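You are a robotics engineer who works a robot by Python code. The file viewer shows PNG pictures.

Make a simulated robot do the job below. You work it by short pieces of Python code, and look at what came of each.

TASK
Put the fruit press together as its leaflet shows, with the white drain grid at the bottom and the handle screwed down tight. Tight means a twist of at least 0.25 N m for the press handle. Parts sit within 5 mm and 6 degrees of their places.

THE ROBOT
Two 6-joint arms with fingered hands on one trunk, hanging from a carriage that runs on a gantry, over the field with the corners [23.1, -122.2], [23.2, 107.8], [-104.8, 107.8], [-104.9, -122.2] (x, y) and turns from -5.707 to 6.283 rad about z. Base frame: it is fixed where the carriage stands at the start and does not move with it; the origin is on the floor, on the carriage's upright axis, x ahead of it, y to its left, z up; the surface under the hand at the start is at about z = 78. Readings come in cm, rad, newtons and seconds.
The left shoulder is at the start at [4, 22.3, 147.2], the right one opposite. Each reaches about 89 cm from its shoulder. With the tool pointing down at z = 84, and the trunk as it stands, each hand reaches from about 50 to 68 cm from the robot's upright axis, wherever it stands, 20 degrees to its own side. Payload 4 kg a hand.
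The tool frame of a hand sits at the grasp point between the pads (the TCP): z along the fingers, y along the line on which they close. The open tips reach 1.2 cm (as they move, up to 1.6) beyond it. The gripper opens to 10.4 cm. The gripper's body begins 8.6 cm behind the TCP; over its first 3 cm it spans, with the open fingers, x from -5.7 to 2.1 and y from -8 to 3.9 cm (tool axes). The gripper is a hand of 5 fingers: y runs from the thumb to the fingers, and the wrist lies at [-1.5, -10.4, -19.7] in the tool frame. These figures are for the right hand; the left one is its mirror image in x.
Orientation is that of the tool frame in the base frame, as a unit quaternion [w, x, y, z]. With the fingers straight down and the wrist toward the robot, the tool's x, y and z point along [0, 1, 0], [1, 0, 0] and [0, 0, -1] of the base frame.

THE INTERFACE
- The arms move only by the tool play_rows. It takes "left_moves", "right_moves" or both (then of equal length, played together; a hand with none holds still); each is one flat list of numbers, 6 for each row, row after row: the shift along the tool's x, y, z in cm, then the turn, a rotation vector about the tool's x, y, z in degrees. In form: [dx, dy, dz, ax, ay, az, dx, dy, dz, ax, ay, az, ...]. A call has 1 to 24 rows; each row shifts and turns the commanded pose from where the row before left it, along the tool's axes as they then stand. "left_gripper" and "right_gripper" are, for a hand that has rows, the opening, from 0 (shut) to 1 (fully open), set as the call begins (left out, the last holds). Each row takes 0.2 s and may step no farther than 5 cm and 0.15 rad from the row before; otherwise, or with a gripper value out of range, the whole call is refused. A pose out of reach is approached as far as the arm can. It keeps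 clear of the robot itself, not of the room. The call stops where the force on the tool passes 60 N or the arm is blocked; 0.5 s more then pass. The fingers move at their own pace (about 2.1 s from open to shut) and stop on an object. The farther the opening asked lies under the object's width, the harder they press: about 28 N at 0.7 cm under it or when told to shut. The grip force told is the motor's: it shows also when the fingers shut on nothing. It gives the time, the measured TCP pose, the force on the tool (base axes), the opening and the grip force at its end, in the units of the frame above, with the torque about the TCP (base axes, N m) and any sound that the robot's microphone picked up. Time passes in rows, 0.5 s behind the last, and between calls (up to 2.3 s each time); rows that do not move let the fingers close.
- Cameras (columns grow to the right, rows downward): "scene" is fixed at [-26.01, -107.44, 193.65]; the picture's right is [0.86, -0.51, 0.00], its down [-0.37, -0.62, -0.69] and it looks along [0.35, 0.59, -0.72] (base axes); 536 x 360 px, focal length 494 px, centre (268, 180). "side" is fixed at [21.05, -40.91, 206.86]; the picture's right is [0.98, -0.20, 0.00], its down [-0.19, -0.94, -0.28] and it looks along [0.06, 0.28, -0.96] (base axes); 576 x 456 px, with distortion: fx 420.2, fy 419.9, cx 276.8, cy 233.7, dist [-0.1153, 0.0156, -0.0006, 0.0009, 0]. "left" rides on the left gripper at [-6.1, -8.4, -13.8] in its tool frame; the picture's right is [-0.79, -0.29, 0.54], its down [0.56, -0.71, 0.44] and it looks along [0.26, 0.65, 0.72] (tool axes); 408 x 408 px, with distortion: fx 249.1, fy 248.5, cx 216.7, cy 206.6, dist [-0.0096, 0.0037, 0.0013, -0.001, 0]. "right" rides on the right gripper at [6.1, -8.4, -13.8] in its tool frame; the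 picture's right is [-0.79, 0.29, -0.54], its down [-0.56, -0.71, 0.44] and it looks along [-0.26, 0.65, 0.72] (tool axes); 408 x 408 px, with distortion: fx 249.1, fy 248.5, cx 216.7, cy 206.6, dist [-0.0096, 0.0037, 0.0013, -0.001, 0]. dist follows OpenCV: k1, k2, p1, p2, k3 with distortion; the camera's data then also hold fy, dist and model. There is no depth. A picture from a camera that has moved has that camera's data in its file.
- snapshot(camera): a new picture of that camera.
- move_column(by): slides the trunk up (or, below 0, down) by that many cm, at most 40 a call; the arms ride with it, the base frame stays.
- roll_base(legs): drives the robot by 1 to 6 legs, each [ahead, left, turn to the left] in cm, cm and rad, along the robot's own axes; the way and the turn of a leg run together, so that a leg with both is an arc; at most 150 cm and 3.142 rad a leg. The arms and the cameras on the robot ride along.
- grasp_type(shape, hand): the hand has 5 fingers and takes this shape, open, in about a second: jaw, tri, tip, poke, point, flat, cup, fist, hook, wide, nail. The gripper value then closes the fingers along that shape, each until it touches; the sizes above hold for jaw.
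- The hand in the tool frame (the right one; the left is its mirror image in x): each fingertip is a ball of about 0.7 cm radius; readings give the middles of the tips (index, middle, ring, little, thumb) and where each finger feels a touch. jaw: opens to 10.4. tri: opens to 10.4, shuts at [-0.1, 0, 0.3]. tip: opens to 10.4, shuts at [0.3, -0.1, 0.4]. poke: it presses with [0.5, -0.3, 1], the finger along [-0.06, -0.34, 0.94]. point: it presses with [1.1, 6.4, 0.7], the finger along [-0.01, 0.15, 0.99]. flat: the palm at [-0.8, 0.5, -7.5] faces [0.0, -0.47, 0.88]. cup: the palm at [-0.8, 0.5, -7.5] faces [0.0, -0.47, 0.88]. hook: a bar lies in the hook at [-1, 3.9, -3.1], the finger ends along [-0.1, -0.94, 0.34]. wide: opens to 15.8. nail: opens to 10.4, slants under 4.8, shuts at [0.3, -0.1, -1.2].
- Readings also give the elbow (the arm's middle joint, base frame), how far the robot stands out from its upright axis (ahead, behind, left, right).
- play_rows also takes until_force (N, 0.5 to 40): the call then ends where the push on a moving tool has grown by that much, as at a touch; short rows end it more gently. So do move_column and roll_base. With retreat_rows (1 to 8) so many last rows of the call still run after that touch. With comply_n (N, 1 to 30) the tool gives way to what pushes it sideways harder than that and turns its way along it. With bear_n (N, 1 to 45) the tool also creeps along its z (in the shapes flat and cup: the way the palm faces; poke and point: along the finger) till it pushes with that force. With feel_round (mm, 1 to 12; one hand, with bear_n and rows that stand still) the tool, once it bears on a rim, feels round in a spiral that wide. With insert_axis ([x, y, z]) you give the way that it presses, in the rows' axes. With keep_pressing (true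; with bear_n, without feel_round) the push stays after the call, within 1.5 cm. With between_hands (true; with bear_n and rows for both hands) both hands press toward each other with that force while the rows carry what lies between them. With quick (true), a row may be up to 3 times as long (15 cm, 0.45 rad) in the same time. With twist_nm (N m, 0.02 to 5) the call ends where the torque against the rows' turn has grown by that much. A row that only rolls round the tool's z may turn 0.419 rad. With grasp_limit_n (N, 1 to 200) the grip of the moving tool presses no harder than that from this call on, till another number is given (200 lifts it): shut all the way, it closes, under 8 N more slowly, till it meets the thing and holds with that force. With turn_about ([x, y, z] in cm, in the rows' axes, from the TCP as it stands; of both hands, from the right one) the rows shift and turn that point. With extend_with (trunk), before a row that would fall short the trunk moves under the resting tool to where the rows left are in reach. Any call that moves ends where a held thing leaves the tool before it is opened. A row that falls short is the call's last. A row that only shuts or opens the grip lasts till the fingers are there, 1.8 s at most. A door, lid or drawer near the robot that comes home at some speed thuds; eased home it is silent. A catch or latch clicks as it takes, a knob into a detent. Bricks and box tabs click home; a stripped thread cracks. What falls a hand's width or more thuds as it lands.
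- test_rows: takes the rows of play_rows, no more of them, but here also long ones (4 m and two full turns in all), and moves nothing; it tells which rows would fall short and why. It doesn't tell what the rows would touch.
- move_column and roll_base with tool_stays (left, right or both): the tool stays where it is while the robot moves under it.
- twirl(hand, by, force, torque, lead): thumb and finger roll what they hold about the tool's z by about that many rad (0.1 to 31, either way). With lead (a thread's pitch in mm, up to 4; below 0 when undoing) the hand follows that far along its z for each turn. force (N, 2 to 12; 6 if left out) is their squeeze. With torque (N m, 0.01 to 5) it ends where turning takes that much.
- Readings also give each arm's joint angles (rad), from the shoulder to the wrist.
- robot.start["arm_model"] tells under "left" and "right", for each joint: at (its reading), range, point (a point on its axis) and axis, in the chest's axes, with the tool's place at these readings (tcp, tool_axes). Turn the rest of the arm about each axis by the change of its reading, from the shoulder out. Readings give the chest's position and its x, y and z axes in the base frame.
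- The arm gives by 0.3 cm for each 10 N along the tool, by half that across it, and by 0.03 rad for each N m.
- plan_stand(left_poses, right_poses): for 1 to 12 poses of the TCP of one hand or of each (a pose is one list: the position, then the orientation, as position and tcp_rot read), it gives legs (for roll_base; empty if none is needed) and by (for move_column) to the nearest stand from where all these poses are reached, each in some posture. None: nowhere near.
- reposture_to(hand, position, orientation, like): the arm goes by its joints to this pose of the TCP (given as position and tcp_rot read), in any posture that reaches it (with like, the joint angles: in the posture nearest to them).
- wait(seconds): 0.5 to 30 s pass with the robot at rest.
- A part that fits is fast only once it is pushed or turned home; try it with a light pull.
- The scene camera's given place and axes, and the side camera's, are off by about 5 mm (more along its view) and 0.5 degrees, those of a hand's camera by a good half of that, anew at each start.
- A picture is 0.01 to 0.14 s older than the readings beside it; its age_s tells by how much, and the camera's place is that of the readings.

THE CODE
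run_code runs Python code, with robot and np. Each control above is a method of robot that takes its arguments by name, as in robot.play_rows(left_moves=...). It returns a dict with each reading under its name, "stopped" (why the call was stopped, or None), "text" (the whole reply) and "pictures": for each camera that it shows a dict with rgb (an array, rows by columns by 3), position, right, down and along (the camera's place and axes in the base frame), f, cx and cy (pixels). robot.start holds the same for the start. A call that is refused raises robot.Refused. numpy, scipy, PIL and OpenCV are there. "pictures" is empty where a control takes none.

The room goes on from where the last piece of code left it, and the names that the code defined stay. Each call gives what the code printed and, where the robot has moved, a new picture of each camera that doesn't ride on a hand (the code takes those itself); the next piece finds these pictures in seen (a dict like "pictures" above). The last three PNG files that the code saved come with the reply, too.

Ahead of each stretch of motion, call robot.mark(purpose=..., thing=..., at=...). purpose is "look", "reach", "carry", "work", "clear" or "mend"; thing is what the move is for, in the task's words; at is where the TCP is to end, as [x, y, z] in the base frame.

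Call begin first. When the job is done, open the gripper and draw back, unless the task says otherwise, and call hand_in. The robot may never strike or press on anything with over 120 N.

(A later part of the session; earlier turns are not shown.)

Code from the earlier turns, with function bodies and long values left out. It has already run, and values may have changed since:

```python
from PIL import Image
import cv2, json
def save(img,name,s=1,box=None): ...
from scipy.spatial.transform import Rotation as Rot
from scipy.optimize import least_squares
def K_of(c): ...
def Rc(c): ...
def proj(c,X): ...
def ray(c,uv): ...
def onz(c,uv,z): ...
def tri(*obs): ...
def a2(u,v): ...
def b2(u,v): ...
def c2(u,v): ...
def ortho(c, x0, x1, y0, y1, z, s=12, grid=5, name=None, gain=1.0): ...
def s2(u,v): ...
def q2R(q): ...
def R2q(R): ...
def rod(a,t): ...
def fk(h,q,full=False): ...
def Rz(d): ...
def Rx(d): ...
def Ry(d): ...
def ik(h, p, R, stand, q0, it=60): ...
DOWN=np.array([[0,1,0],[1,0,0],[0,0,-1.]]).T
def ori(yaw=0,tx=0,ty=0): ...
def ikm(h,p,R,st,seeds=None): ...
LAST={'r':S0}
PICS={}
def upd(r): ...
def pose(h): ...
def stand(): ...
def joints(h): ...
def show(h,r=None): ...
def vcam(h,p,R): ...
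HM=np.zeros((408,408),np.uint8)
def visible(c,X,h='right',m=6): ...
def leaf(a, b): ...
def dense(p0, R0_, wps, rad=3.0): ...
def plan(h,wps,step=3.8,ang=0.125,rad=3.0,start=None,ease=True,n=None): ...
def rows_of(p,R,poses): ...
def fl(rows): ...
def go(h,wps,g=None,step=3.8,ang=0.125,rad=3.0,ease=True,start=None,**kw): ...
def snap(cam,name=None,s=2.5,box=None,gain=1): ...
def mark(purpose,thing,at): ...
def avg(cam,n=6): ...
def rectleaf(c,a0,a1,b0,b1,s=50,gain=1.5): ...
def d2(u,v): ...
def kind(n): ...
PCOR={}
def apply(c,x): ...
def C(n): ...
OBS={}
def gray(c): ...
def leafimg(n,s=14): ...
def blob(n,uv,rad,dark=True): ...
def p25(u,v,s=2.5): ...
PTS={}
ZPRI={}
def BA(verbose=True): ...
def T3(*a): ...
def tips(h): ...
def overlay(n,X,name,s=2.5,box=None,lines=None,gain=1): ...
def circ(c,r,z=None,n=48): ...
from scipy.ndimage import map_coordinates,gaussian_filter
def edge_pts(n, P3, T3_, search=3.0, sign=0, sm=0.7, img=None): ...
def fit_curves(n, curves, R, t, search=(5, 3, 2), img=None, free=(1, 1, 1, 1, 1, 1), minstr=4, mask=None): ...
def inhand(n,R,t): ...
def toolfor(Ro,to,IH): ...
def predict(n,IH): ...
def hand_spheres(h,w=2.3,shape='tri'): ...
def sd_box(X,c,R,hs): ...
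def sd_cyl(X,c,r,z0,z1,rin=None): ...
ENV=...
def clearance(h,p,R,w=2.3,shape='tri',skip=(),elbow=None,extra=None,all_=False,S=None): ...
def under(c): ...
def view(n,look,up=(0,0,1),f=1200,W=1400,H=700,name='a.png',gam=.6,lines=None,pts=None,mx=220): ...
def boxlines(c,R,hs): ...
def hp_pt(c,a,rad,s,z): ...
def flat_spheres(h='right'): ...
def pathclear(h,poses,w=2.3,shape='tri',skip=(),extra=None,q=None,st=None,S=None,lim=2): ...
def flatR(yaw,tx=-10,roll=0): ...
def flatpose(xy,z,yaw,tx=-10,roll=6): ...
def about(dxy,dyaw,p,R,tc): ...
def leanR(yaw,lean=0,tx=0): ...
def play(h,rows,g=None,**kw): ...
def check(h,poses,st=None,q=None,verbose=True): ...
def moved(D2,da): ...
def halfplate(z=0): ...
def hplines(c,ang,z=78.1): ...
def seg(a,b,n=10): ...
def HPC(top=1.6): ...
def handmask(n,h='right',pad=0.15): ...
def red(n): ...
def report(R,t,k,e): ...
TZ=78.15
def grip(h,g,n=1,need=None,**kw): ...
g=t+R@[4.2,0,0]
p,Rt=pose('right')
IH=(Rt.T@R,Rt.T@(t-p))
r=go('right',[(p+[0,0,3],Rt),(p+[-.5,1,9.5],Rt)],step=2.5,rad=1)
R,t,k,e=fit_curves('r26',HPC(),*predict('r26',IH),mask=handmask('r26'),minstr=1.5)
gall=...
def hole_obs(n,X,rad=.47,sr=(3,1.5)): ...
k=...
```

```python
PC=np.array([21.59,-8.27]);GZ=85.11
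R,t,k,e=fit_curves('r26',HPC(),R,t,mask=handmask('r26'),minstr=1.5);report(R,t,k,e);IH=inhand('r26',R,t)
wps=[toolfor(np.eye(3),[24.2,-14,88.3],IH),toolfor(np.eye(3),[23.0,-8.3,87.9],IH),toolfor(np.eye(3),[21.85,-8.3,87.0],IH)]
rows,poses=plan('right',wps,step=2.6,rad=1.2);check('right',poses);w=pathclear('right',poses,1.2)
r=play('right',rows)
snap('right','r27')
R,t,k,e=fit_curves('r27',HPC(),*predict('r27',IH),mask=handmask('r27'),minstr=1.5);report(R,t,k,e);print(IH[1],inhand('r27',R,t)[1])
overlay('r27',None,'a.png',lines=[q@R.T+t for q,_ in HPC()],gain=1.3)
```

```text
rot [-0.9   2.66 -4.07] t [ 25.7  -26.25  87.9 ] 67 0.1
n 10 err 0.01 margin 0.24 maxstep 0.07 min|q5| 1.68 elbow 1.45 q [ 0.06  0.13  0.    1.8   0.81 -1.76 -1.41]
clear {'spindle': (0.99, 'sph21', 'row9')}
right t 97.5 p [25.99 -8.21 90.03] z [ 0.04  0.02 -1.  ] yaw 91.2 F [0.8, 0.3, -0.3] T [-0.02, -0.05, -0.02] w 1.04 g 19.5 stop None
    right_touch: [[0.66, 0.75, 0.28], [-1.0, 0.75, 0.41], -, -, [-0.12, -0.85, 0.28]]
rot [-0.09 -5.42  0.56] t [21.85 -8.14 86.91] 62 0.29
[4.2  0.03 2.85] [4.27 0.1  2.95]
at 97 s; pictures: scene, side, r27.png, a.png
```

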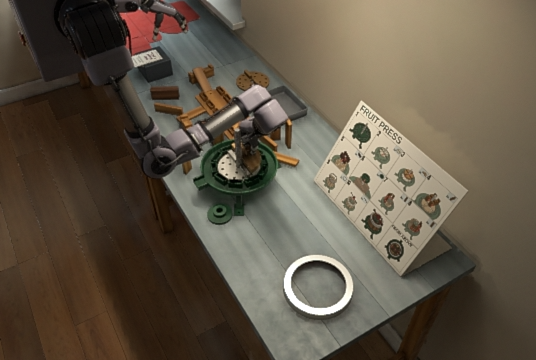

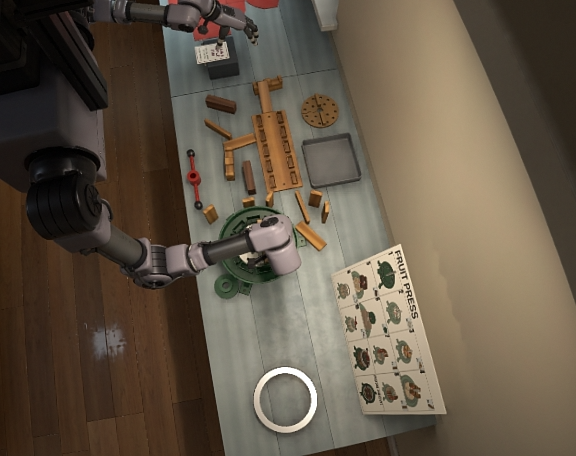

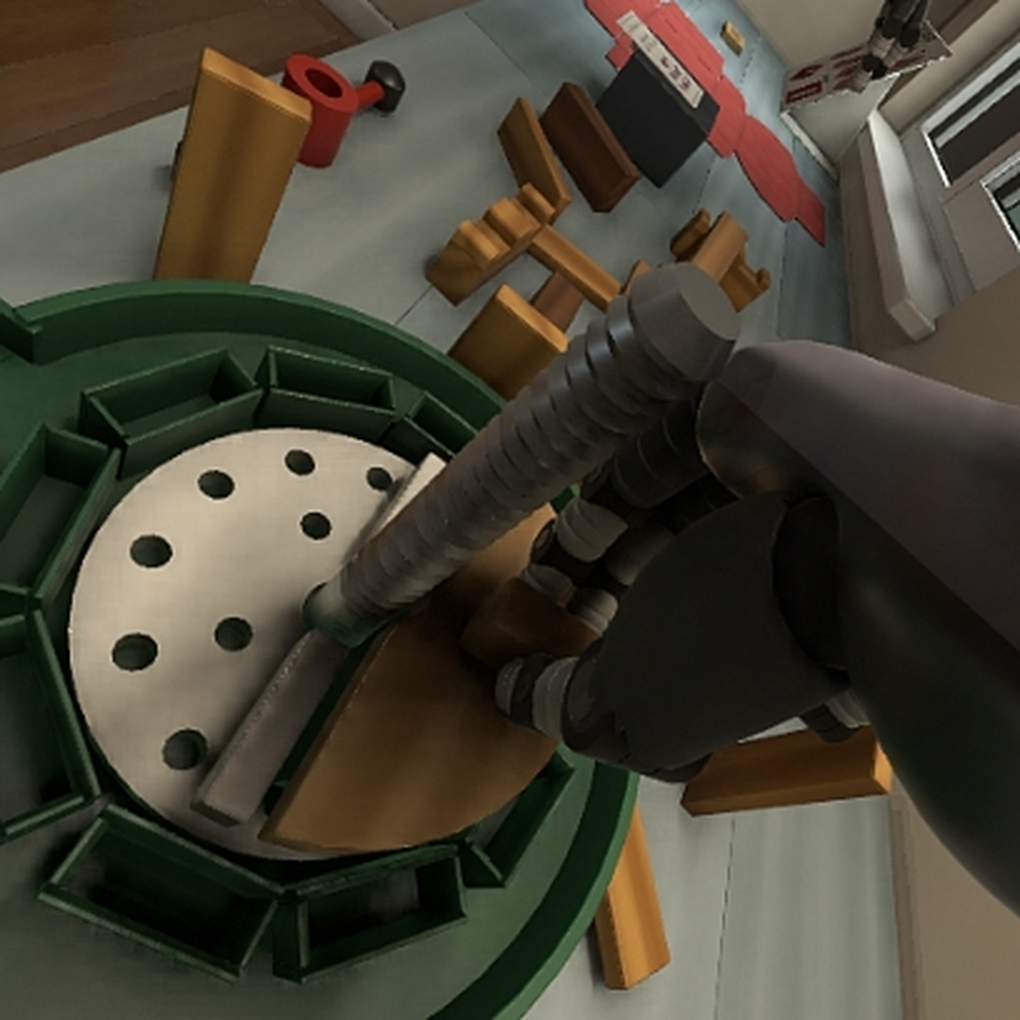

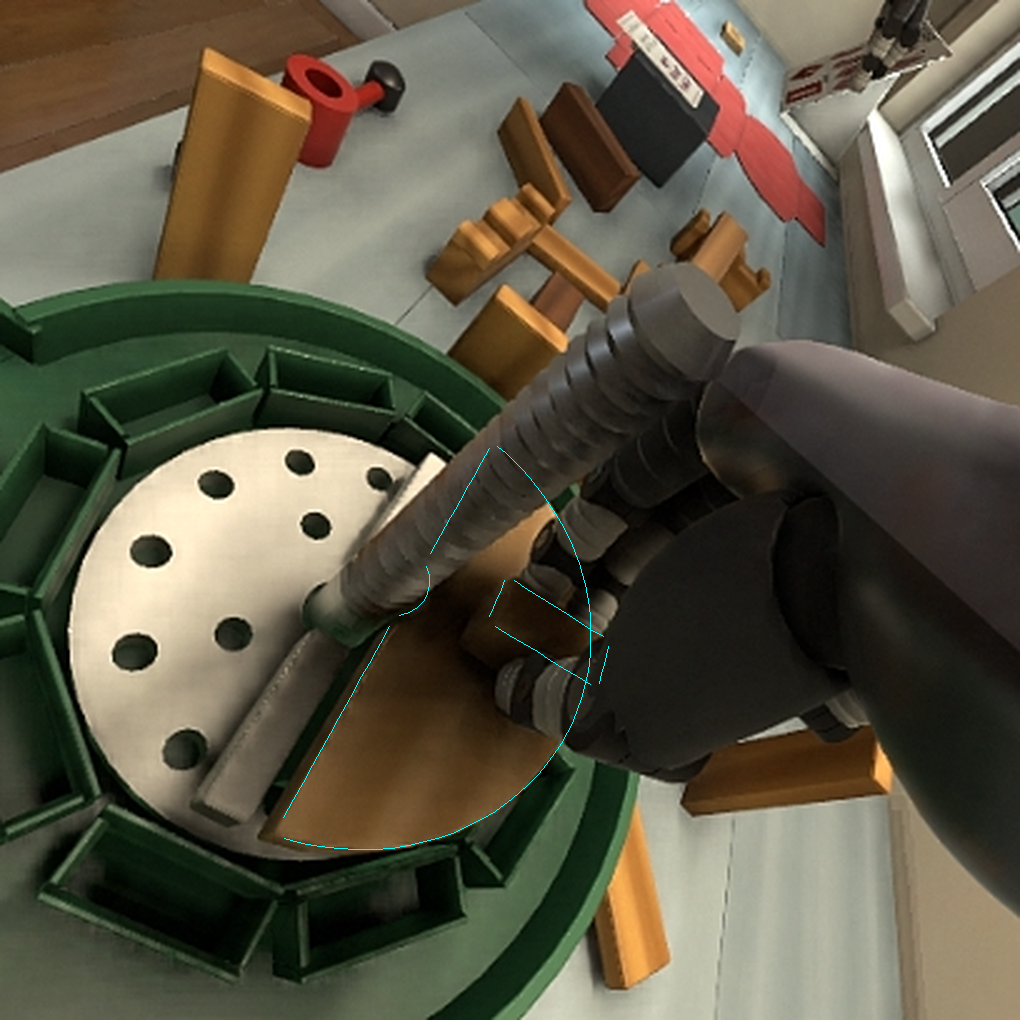

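```python
Rl=np.array(PICS['r26']['tR'])@DOWN.T;Rl=Rz(np.degrees(np.arctan2(Rl[1,0],Rl[0,0]))-90)
R1,t1,k,e=fit_curves('r26',HPC(),Rl,np.array([25.7,-26.25,87.68]),free=(1,0,1,1,1,1),mask=handmask('r26'),minstr=1.5);report(R1,t1,k,e)
IH=inhand('r26',R1,t1);print(IH[1],predict('r27',IH)[1])
wps=[toolfor(Rz(.2),[21.66,-8.3,86.7],IH),toolfor(Rz(.2),[21.66,-8.3,84.7],IH)]
r=go('right',wps,step=.35,rad=.2,ease=False,until_force=3.5)
snap('right','r28');print(predict('r28',IH)[1])
```

```text
rot [-0.23 -0.   -3.91] t [ 25.8  -26.21  87.69] 63 0.1
[4.09 0.08 3.06] [22.03 -8.15 86.8 ]
n 7 err 0.00 margin 0.22 maxstep 0.03 min|q5| 1.75 elbow 1.71 q [ 0.08  0.11  0.    1.71  0.78 -1.75 -1.44]
right t 99.5 p [25.72 -8.34 88.18] z [-0.    0.01 -1.  ] yaw 91.5 F [0.2, 0.7, 1.3] T [-0.02, -0.01, 0.04] w 1.03 g 20.3 stop stopped in row 7 (right hand): the force on the tool changed by as much as was asked; the commanded pose now lies on the row's line, as far along as the tool got
    right_touch: [[0.65, 0.73, 0.34], [-0.93, 0.73, 0.38], -, -, [-0.09, -0.79, 0.28]]
[21.63 -8.35 85.12]
at 99 s; pictures: scene, side, r28.png
```

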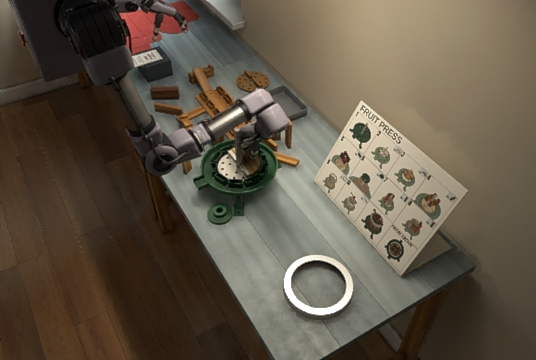

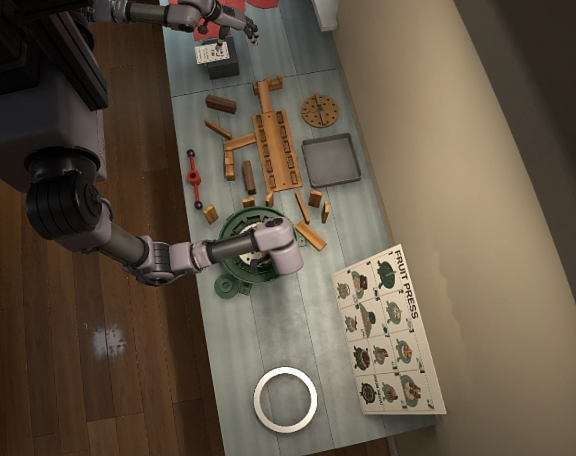

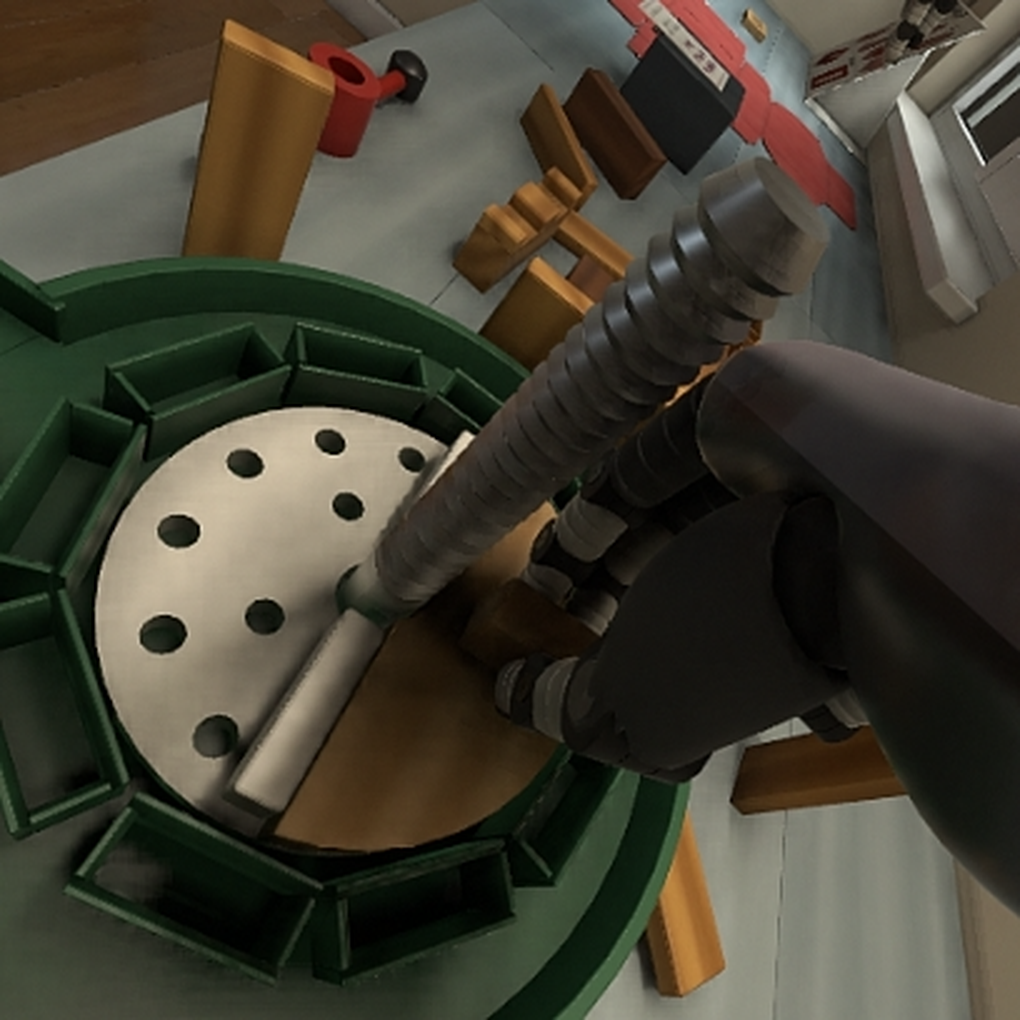

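```python
mark('clear','half of the press plate',[29,-12,99])
r=grip('right',0.3,n=2)
p,Rt=pose('right')
r=go('right',[(p+[.6,0,4],Rt),([29.5,-13,98],ori(70))],rad=1.5)
PICS['r29']=avg('right');save(PICS['r29']['rgb']*1.2,'r29.png',2.5) if False else overlay('r29',None,'r29.png',gain=1.2)
PICS['l2']=avg('left');overlay('l2',None,'l2.png',gain=1.2)
ortho(C('SD'),0,50,-15,58,80,18,5,'a.png',1.3);
```

```text
right t 101.1 p [25.73 -8.35 88.16] z [-0.    0.01 -1.  ] yaw 91.5 F [-0.5, -0.3, -1.2] T [0.02, -0.01, -0.04] w 3.14 g 0.0 stop None
n 6 err 0.00 margin 0.18 maxstep 0.13 min|q5| 1.69 elbow 1.77 q [ 0.1   0.32  0.    1.96  0.93 -1.69 -0.91]
right t 102.8 p [ 29.51 -12.85  98.06] z [ 0. -0. -1.] yaw 69.9 F [-0.4, 0.8, 0.7] T [0.01, -0.03, -0.01] w 3.14 g 0.0 stop None
at 103 s; pictures: scene, side, r29.png, l2.png, a.png
```

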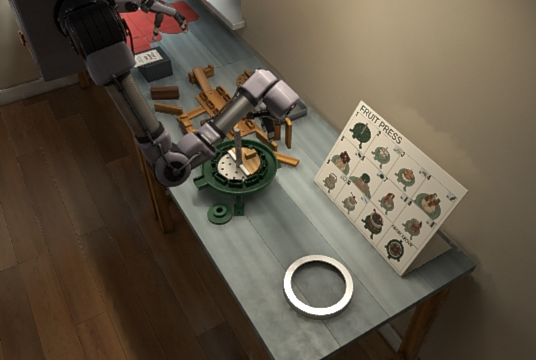

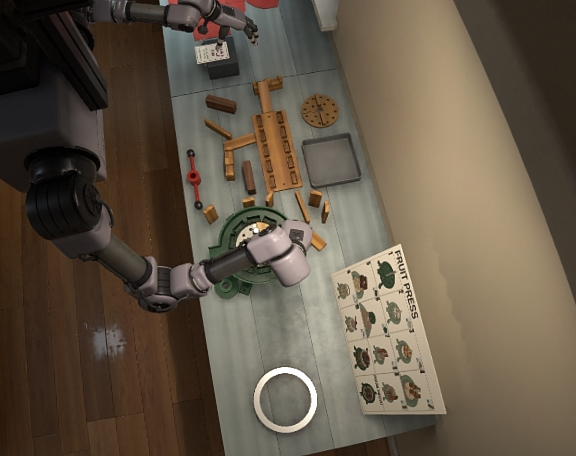

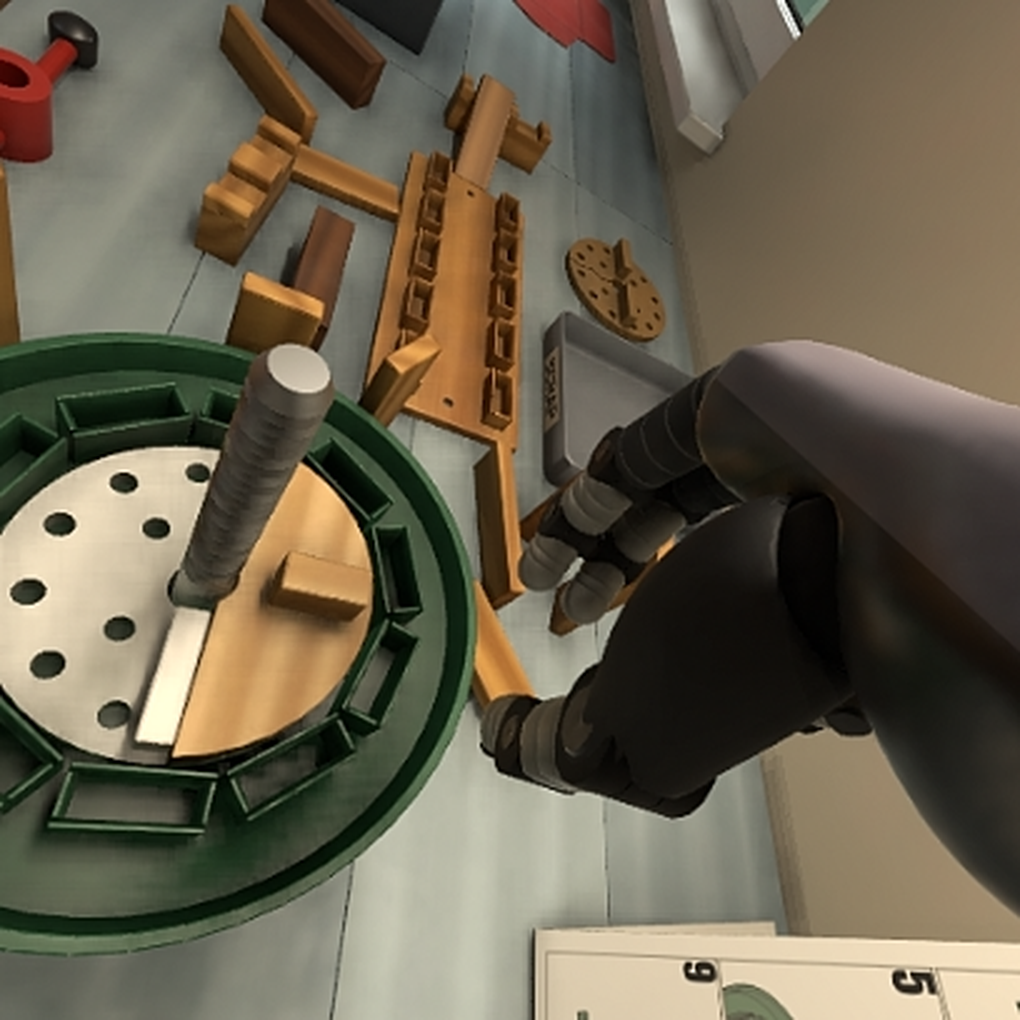

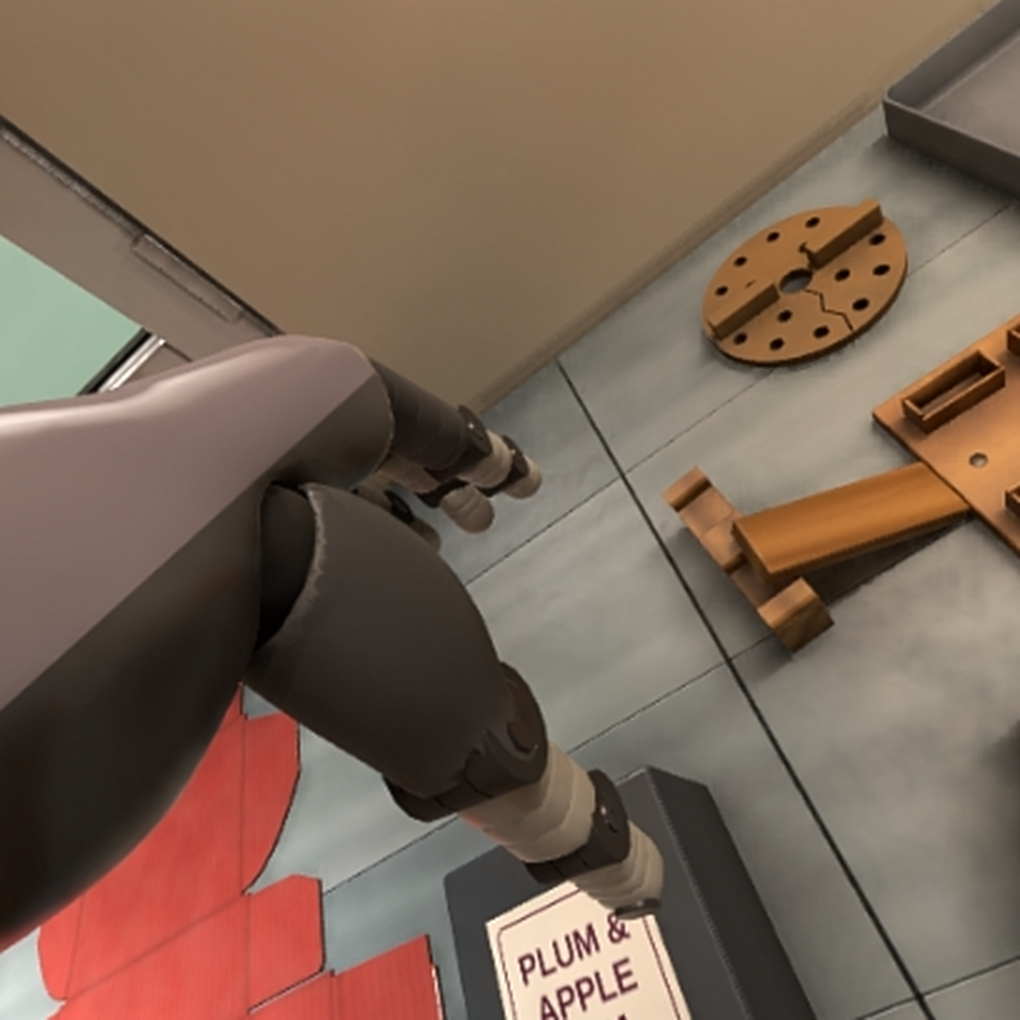

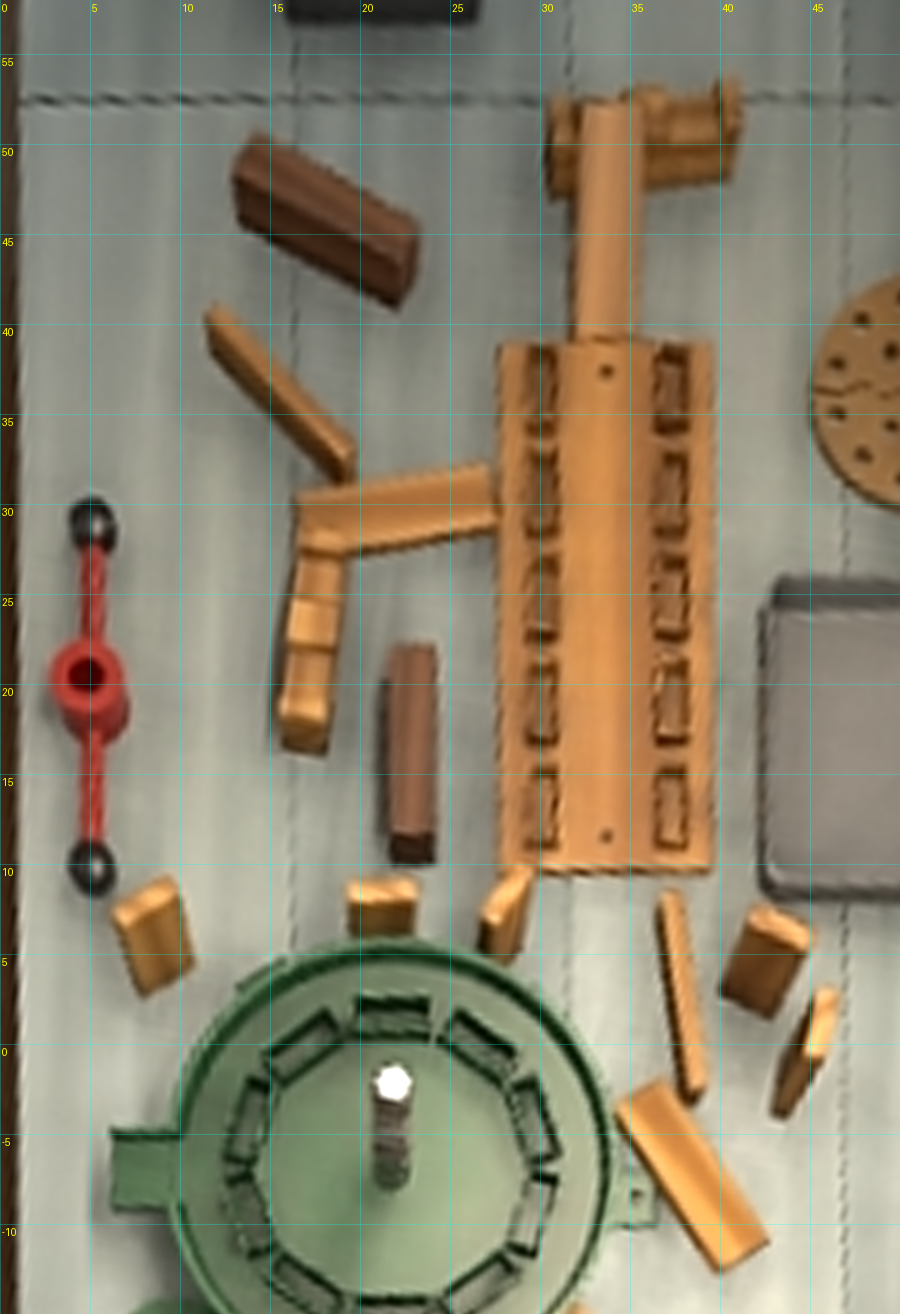

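```python
_G={}
def gimg(n):
    key=(n,id(PICS[n]['rgb']))
    if key not in _G:
        a=np.log(np.asarray(PICS[n]['rgb'],np.float32)+15)*60;_G[key]=[gaussian_filter(a[...,i],.6) for i in range(3)]
    return _G[key]
def box_edges(cam,c,R,hs,ds=.35,trim=.2):
    # visible edges in unit coords; silhouette flag
    v=R.T@(cam-c);vis={(a,s):s*v[a]>hs[a] for a in range(3) for s in(-1,1)};E=[]
    for ax in range(3):
        o=[i for i in range(3) if i!=ax]
        for s1 in(-1,1):
            for s2 in(-1,1):
                k=int(vis[(o[0],s1)])+int(vis[(o[1],s2)])
                if k:
                    n=max(3,int(2*hs[ax]/ds));P_=np.zeros((n,3));P_[:,o[0]]=s1;P_[:,o[1]]=s2;m=1-trim/hs[ax];P_[:,ax]=np.linspace(-m,m,n);E.append((P_,k==1))
    return E
def occl_press(cam,X):
    s=np.linspace(.02,1,60)[:,None,None];Q=X[None]+(cam-X)[None]*s*np.minimum(1,30/np.linalg.norm(cam-X,axis=1))[None,:,None];r=np.hypot(Q[...,0]-PC[0],Q[...,1]-PC[1])
    return (((r<12.3)&(Q[...,2]>83.4)&(Q[...,2]<85.9))|((r<1.1)&(Q[...,2]<99.9))).any(0)
def maskof(n):
    if kind(n) not in('left','right'): return None
    c=PICS[n]
    if 'tips' not in c: return (HM if kind(n)=='right' else np.roll(HM[:,::-1],26,1))
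    if 'mask' not in c:
        T=np.array(c['tips']);w=max(T[0,1]-T[4,1]-1.5,0);h=kind(n);S=hand_spheres(h,w,'jaw' if T[2,2]>-2 else ('tri' if T[1,2]>-2 else 'tip'))[:-4]
        cc=C(n);X=c['tp']+S[:,:3]@c['tR'].T;uv=proj(cc,X);d=(X-cc['position'])@cc['along'];M=np.zeros((408,408),np.uint8)
        for (u,v),z,rr in zip(uv,d,S[:,3]):
            if z>2 and abs(u)<2000 and abs(v)<2000: cv2.circle(M,(int(u),int(v)),int(249*(rr+.12)/z),1,-1)
        c['mask']=M
    return c['mask']
def snap_edges(n,PW,sr,minstr=2.5,occ=True):
    c=C(n);G_=gimg(n);uv=proj(c,PW);tg=np.gradient(uv,axis=0);nn=np.c_[tg[:,1],-tg[:,0]];nn/=np.linalg.norm(nn,axis=1,keepdims=True)+1e-9
    H,W=G_[0].shape;ok=(uv[:,0]>3)&(uv[:,0]<W-4)&(uv[:,1]>3)&(uv[:,1]<H-4)&((PW-c['position'])@c['along']>2)
    M=maskof(n)
    if M is not None: ok&=M[np.clip(uv[:,1],0,H-1).astype(int),np.clip(uv[:,0],0,W-1).astype(int)]==0
    if occ: ok&=~occl_press(c['position'],PW)
    s=np.arange(-sr,sr+.01,.125);Q=uv[:,None]+s[None,:,None]*nn[:,None]
    D=np.sqrt(sum(np.gradient(map_coordinates(g,[Q[...,1],Q[...,0]],order=2,prefilter=False,mode='nearest'),s,axis=1)**2 for g in G_)/3)
    k=(D*np.exp(-.5*(s/(1.5*sr))**2)).argmax(1);ok&=(k>0)&(k<len(s)-1)&(D[np.arange(len(k)),k]>minstr)
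    return ok,uv+s[k][:,None]*nn,nn
def fit_box(names,c,R,hs,free='xy z'.replace(' ','')[:2]+'c',search=(4,2.5,1.5),onz_=None,occ=True,sil=False,verbose=True,sig=None):
    # free letters: x y z position, a b c rotation about base x y z, l w h half sizes
    c=np.array(c,float);hs=np.array(hs,float);idx=['xyzabclwh'.index(k) for k in free]
    for sr in search:
        data=[]
        for n in names:
            for Pu,s_ in box_edges(C(n)['position'],c,R,hs):
                if sil and not s_: continue
                ok,U_,N_=snap_edges(n,c+(Pu*hs)@R.T,sr*(.55 if kind(n) in('side','scene') else 1),occ=occ)
                if ok.any(): data.append((n,Pu[ok],U_[ok],N_[ok]))
        dn={n:[np.vstack([d[i] for d in data if d[0]==n]) for i in(1,2,3)] for n in {d[0] for d in data}};cams={n:C(n) for n in dn}
        def mk(x):
            y=np.zeros(9);y[idx]=x;h=hs+y[6:];cc=c+y[:3]
            if onz_ is not None: cc[2]=onz_+(np.abs((Rot.from_rotvec(y[3:6]).as_matrix()@R)[2])*h).sum()
            return cc,Rot.from_rotvec(y[3:6]).as_matrix()@R,h
        def f(x):
            c1,R1,h1=mk(x);return np.concatenate([((proj(cams[n],c1+(d[0]*h1)@R1.T)-d[1])*d[2]).sum(1) for n,d in dn.items()]+([x/np.array(sig)*.3] if sig is not None else []))
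        s=least_squares(f,np.zeros(len(idx)),loss='cauchy',f_scale=.4);c,R,hs=mk(s.x)
    if verbose: print('c',c,'yaw %.1f'%np.degrees(np.arctan2(R[1,0],R[0,0])),'size',2*hs,'n',len(s.fun),'med %.2f'%np.median(np.abs(s.fun)))
    return c,R,hs
def vislines(n,c,R,hs): return [c+(P_*hs)@R.T for P_,_ in box_edges(C(n)['position'],c,R,hs,trim=0)]
OBJ={}
HS=np.array([1.85,.58,5.5])
for k,(x,y,a,nm) in {'Sd':(42,2.6,-27,['SD','SC','r1','r7','r8','r10','r13','r21']),'Se':(44.2,-2.4,66,['SD','SC','r1','r7','r8','r10','r13','r21']),
   'Sa':(21.2,4.8,3,['SD','SC','r27','r28','r29']),'Sb':(27.6,5,60,['SD','r8','r10','r21','r25','r29']),'Sc':(9.4,3.5,32,['SD','SC','r27','r28','r25'])}.items():
    print(k,end=' ');OBJ[k]=fit_box(nm,[x,y,83.6],Rz(a),HS,'xyclwh',(6,4,2.5,1.5),TZ)
def mosaic(items,name,s=2.):
    ims=[]
    for n,box in items:
        overlay(n,None,'tmp.png',s if kind(n) in('left','right') else 2*s,box,[L for o in OBJ.values() for L in vislines(n,*o) if ((L-C(n)['position'])@C(n)['along']>3).all()],1.3);ims.append(Image.open('tmp.png').copy())
    W=Image.new('RGB',(sum(i.width for i in ims),max(i.height for i in ims)));x=0
    for i in ims: W.paste(i,(x,0));x+=i.width
    import os;os.remove('tmp.png');W.save(name)
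mosaic([('r27',(40,0,300,200)),('r21',(0,0,270,200))],'a.png',3)
```

```text
Sd c [41.8   3.13 83.6 ] yaw -24.9 size [ 3.52  1.02 10.9 ] n 840 med 0.24
Se c [43.86 -1.86 83.5 ] yaw 94.7 size [ 3.61  0.   10.71] n 921 med 0.24
Sa c [21.11  4.85 83.67] yaw 1.7 size [ 3.47  1.15 11.03] n 209 med 0.23
Sb c [27.62  4.89 83.61] yaw 55.4 size [ 3.55  1.1  10.92] n 406 med 0.26
Sc c [ 8.93  4.65 83.4 ] yaw 23.7 size [ 3.76  0.06 10.49] n 415 med 0.29
at 103 s; pictures: a.png
```

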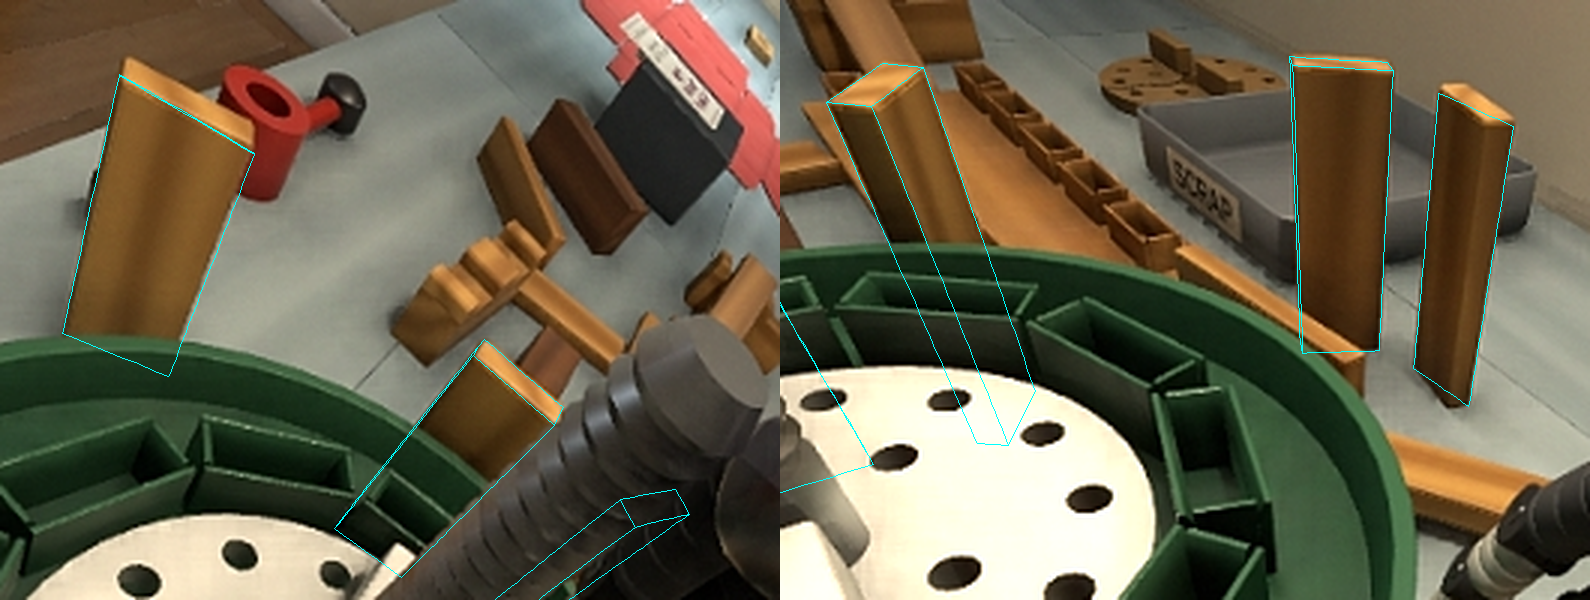

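```python
HS=np.array([1.8,.58,5.5])
def multi(nm,cands,hs,free='xyc',onz_=TZ,search=(4,2.5,1.5),**kw):
    best=None
    for c,R in cands:
        try: o=fit_box(nm,c,R,hs,free,search,onz_,verbose=False,**kw)
        except Exception as ex: continue
        sc=boxscore(nm,*o)
        if best is None or sc>best[0]: best=(sc,o)
    c,R,hs=best[1];print('score %.2f c'%best[0],c,'yaw %.1f'%np.degrees(np.arctan2(R[1,0],R[0,0])),'size',2*hs);return best[1]
def boxscore(nm,c,R,hs):
    g=t_=0
    for n in nm:
        for Pu,s_ in box_edges(C(n)['position'],c,R,hs):
            if not s_: continue
            PW=c+(Pu*hs)@R.T;ok,U_,N_=snap_edges(n,PW,1.5);d=np.abs(((proj(C(n),PW)-U_)*N_).sum(1));g+=(ok*np.exp(-d**2/.5)).sum();t_+=len(ok)
    return g/t_
for k,(x,y,a,nm) in {'Sd':(41.8,3.1,-25,['SD','SC','r1','r7','r8','r10','r13','r21']),'Se':(44.0,-2.0,80,['SD','SC','r1','r7','r8','r10','r13','r21']),
   'Sa':(21.1,4.85,2,['SD','SC','r27','r28','r29']),'Sb':(27.6,4.9,55,['SD','r8','r10','r21','r25','r29']),'Sc':(9.1,4.2,26,['SD','SC','r27','r28','r25'])}.items():
    print(k,end=' ');OBJ[k]=multi(nm,[([x+dx,y+dy,83.65],Rz(a)) for dx in(-.3,.3) for dy in(-.3,.3)],HS)
# lying ones: x along the length
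for k,(x,y,a,hs,nm) in {'E1':(37.85,2.6,97,[5.5,.58,1.8],['SD','SC','r1','r29','r10']),'E2':(15.5,35.7,133,[5.5,.58,1.8],['SD','SC','r29','r27','r28']),
   'F1':(38.4,-7,123,[5.5,1.8,.58],['SD','SC','r1','r27','r28']),'F2':(22,30.1,9,[5.5,1.8,.58],['SD','SC','r29','r27']),
   'D1':(22.85,15.9,90,[5.5,1.2,2.],['SD','SC','r29']),'D2':(18.1,45.5,-27,[5.5,1.2,2.],['SD','SC','r29','r27','r28','l1']),
   'B1':(17.4,22.4,83,[5.5,1.2,2.],['SD','SC','r29','r27','r28']),'B2':(35.7,49.9,6,[5.5,1.2,2.],['SD','SC','r29','l1','l2'])}.items():
    print(k,end=' ');OBJ[k]=multi(nm,[([x+dx,y+dy,TZ+hs[2]],Rz(a)) for dx in(-.3,.3) for dy in(-.3,.3)],hs,'xyc' if k[0] in'EF' else 'xyclwh',sil=k[0]=='B')
mosaic([('r29',(60,0,260,260)),('r27',(130,0,330,160))],'a.png',4)
mosaic([('SD',(180,60,340,260))],'b.png',3)
mosaic([('l1',(250,100,408,280)),('l2',(250,160,408,280))],'c.png',4)
```

```text
Sd score 0.55 c [41.74  3.12 83.65] yaw -23.8 size [ 3.6   1.16 11.  ]
Se score 0.69 c [43.86 -1.87 83.65] yaw 74.2 size [ 3.6   1.16 11.  ]
Sa score 0.23 c [21.16  4.88 83.65] yaw 1.0 size [ 3.6   1.16 11.  ]
Sb score 0.33 c [27.59  4.82 83.65] yaw 55.3 size [ 3.6   1.16 11.  ]
Sc score 0.47 c [ 8.94  4.44 83.65] yaw 30.6 size [ 3.6   1.16 11.  ]
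E1 score 0.49 c [37.68  2.48 79.95] yaw 96.9 size [11.    1.16  3.6 ]
E2 score 0.53 c [15.54 35.92 79.95] yaw 132.9 size [11.    1.16  3.6 ]
F1 score 0.34 c [38.36 -7.13 78.73] yaw 122.5 size [11.    3.6   1.16]
F2 score 0.50 c [21.71 30.11 78.73] yaw 9.2 size [11.    3.6   1.16]
D1 score 0.64 c [22.79 15.9  80.34] yaw 90.7 size [10.16  2.55  4.39]
D2 score 0.59 c [18.09 45.46 80.39] yaw -28.6 size [10.24  2.5   4.49]
B1 score 0.57 c [17.41 22.07 80.46] yaw 83.0 size [10.09  2.35  4.61]
B2 score 0.66 c [35.47 49.96 79.85] yaw 6.4 size [10.05  2.62  3.39]
at 103 s; pictures: a.png, b.png, c.png
```

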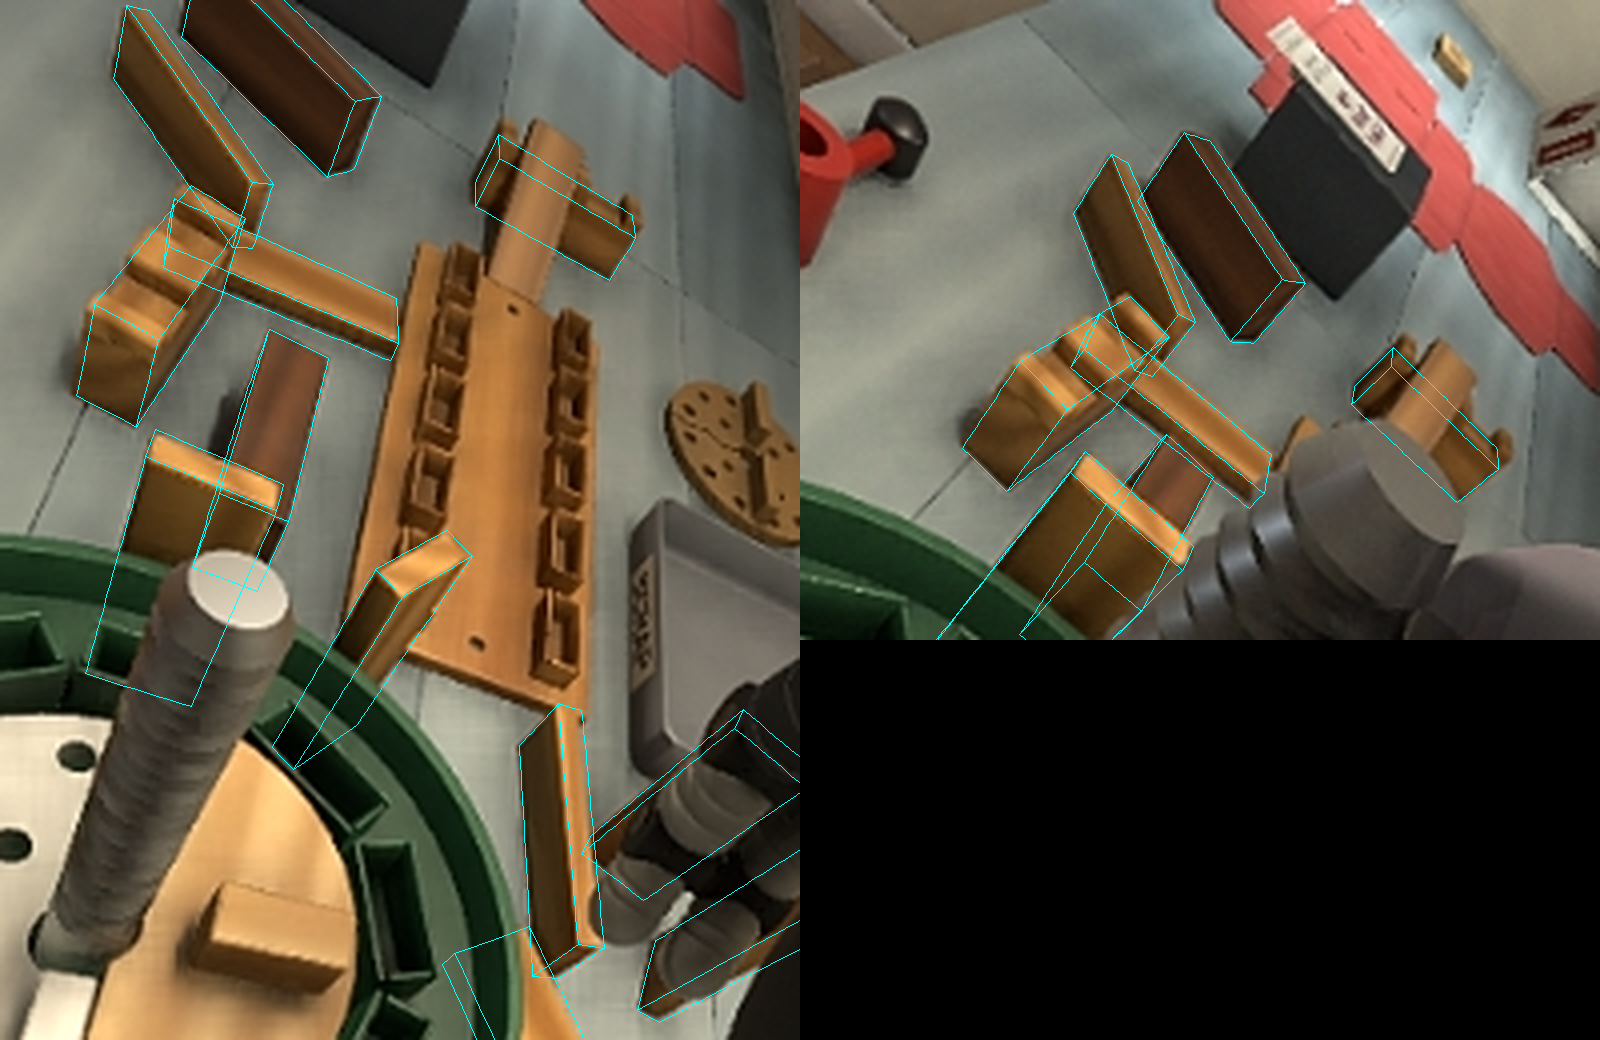

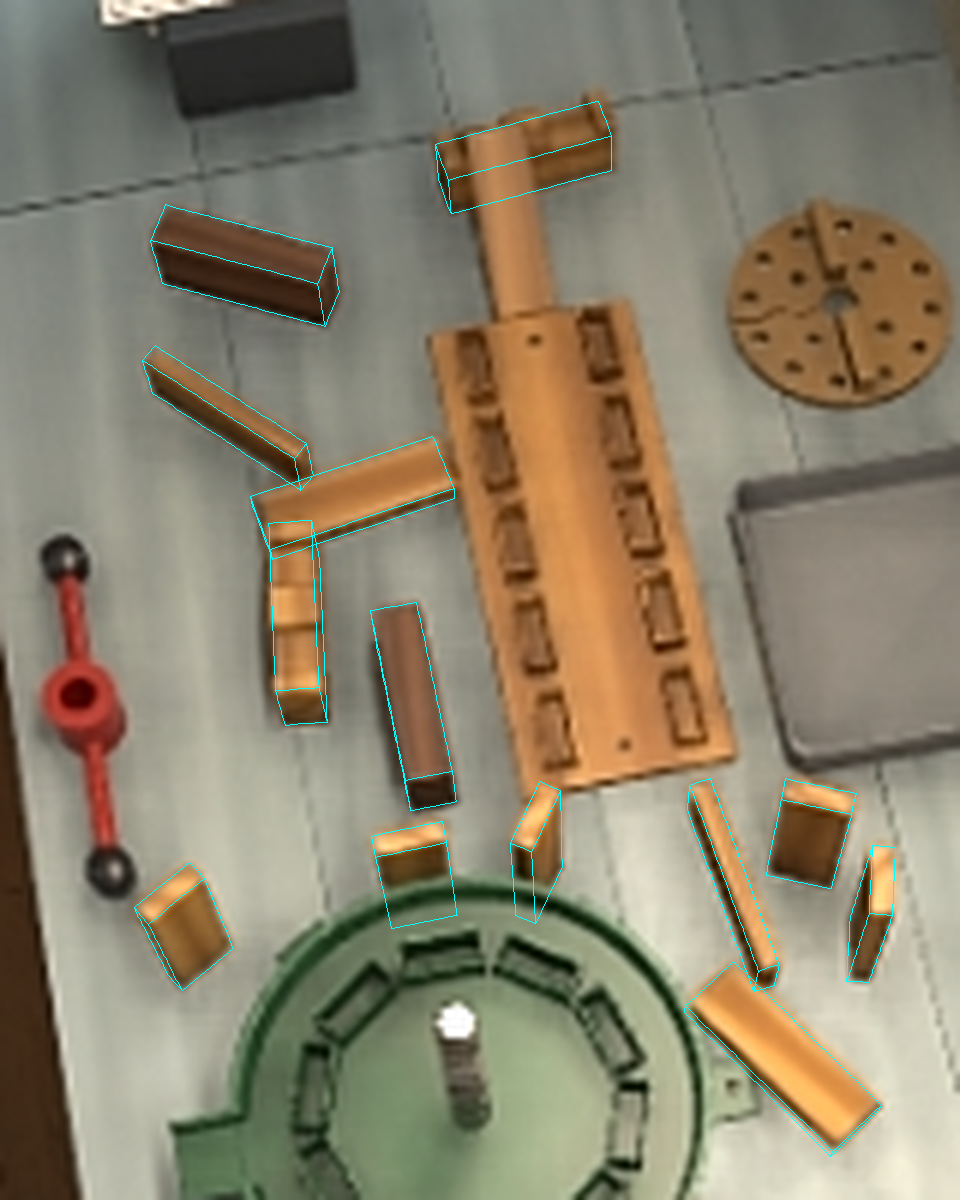

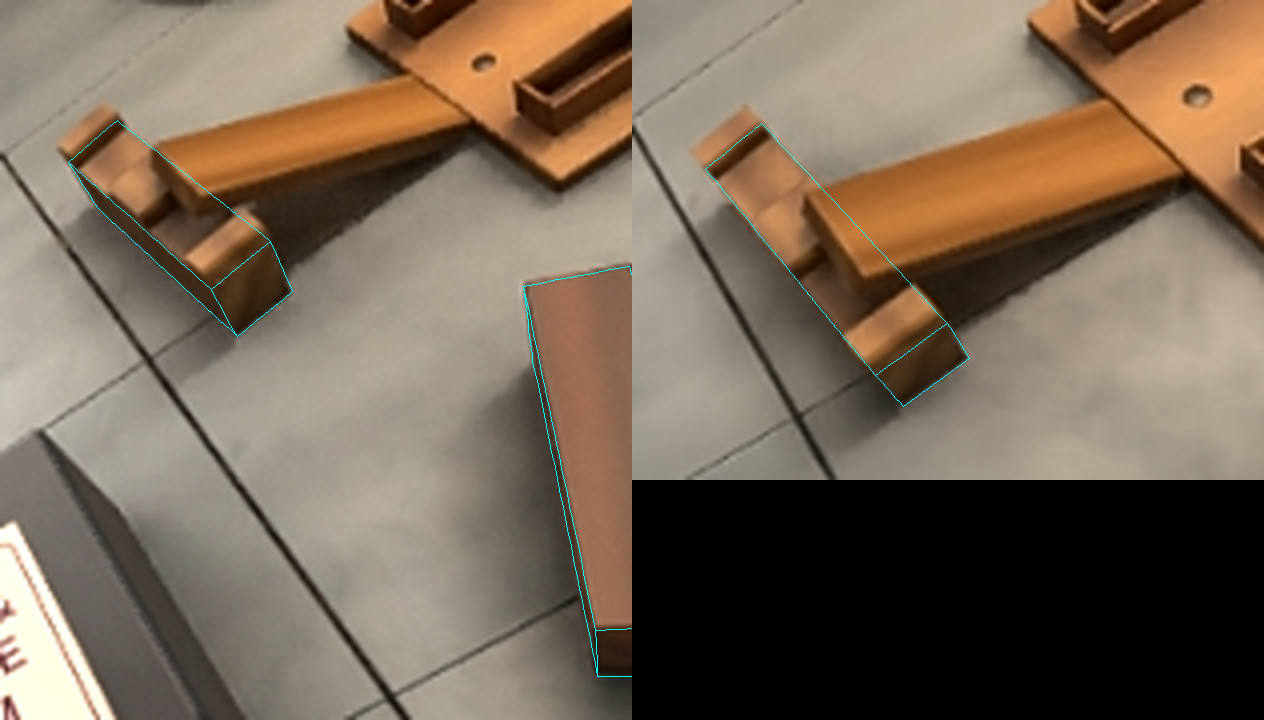

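```python
OBJ['B2']=(np.array([35.47,49.96,TZ+2.3]),Rz(6.4),np.array([5.05,1.25,2.3]));OBJ['B1']=(OBJ['B1'][0],OBJ['B1'][1],np.array([5.05,1.25,2.3]))
def envobj(k): ENV[k]=lambda X,k=k:sd_box(X,*OBJ[k])
for k in OBJ: envobj(k)
ENV['rack']=lambda X:sd_box(X,np.array([33.6,24.5,TZ+.4]),np.eye(3),np.array([6,15,.4]))
ENV['rackW']=lambda X:sd_box(X,np.array([30,24.5,TZ+1.1]),np.eye(3),np.array([1,13.8,1.1]));ENV['rackE']=lambda X:sd_box(X,np.array([37.2,24.5,TZ+1.1]),np.eye(3),np.array([1,13.8,1.1]))
ENV['scrap']=lambda X:sd_box(X,np.array([50.8,16.5,TZ+1.7]),np.eye(3),np.array([8.7,8.7,1.7]))
ENV['box']=lambda X:sd_box(X,np.array([20,66,TZ+3.3]),np.eye(3),np.array([8,9,3.3]))
ENV['handle']=lambda X:np.minimum(sd_cyl(X,[5.1,19.3],1.95,TZ,83),sd_box(X,np.array([5.1,19.3,TZ+1.4]),np.eye(3),np.array([1.35,11,1.4])))
st=(-16,46,141,0)
for p,y in[([27.6,4.8,88],-35),([21.2,4.9,88],90),([21.2,4.9,88],-90),([37.2,18.8,92],0),([37.2,24.5,92],0)]: print(p,y,ik('right',p,ori(y),st,[0,.5,0,1.5,.5,-1,-y/60])[:3])
p,R=pose('right');q=joints('right');el=np.array(LAST['r']['right_elbow'])
print([clearance('right',p+np.array([-2,34,0])*s,R,3.1,elbow=el+np.array([-2,34,0])*s) for s in np.linspace(0,1,7)])
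mark('reach','stave',[27.6,4.8,88])
r=upd(robot.roll_base(legs=[[-2,34,0]]));show('right');show('left');print(stand())
PICS['r30']=avg('right');overlay('r30',None,'r30.png',gain=1.2)
```

```text
[27.6, 4.8, 88] -35 (array([-0.12,  0.26,  0.  ,  1.71, -0.17, -1.08,  0.75]), 9.108977077805052e-05, 0.6586816045248215)
[21.2, 4.9, 88] 90 (array([ 0.04,  0.67,  0.  ,  1.51,  1.31, -1.59, -1.6 ]), 5.765496782793293e-05, 0.41894122593230887)
[21.2, 4.9, 88] -90 (array([-0.07,  0.1 ,  0.  ,  1.65, -0.55, -1.58,  1.57]), 0.0015028339816071678, 0.4228149791837681)
[37.2, 18.8, 92] 0 (array([ 0.15,  0.  ,  0.  ,  1.66,  0.  , -1.16,  0.  ]), 6.0712346590064744e-05, 0.40563281051948274)
[37.2, 24.5, 92] 0 (array([ 0.15, -0.16,  0.  ,  1.65, -0.15, -1.15, -0.01]), 0.00527310413443794, 0.24265053053088742)
[(6.494344451164693, 'spindle'), (4.661949540678859, 'spindle'), (4.822599481827483, 'spindle'), (7.727609443201847, 'Sb'), (7.8068768439283005, 'Sb'), (10.061466107681062, 'Sb'), (14.230836676429716, 'Sb')]
right t 105.2 p [27.54 20.99 97.91] z [ 0.  0. -1.] yaw 69.7 F [0.0, -0.2, -0.1] T [0.02, -0.04, 0.0] w 3.14 g 0.1 stop None
left t 105.2 p [25.03 88.82 98.03] z [ 0.  0. -1.] yaw -0.2 F [0.4, 1.3, -0.1] T [-0.02, 0.0, 0.01] w 10.4 g 0.0 stop None
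(-15.9, 46.02, 141.28, -0.21772291418078793)
at 105 s; pictures: scene, side, r30.png
```

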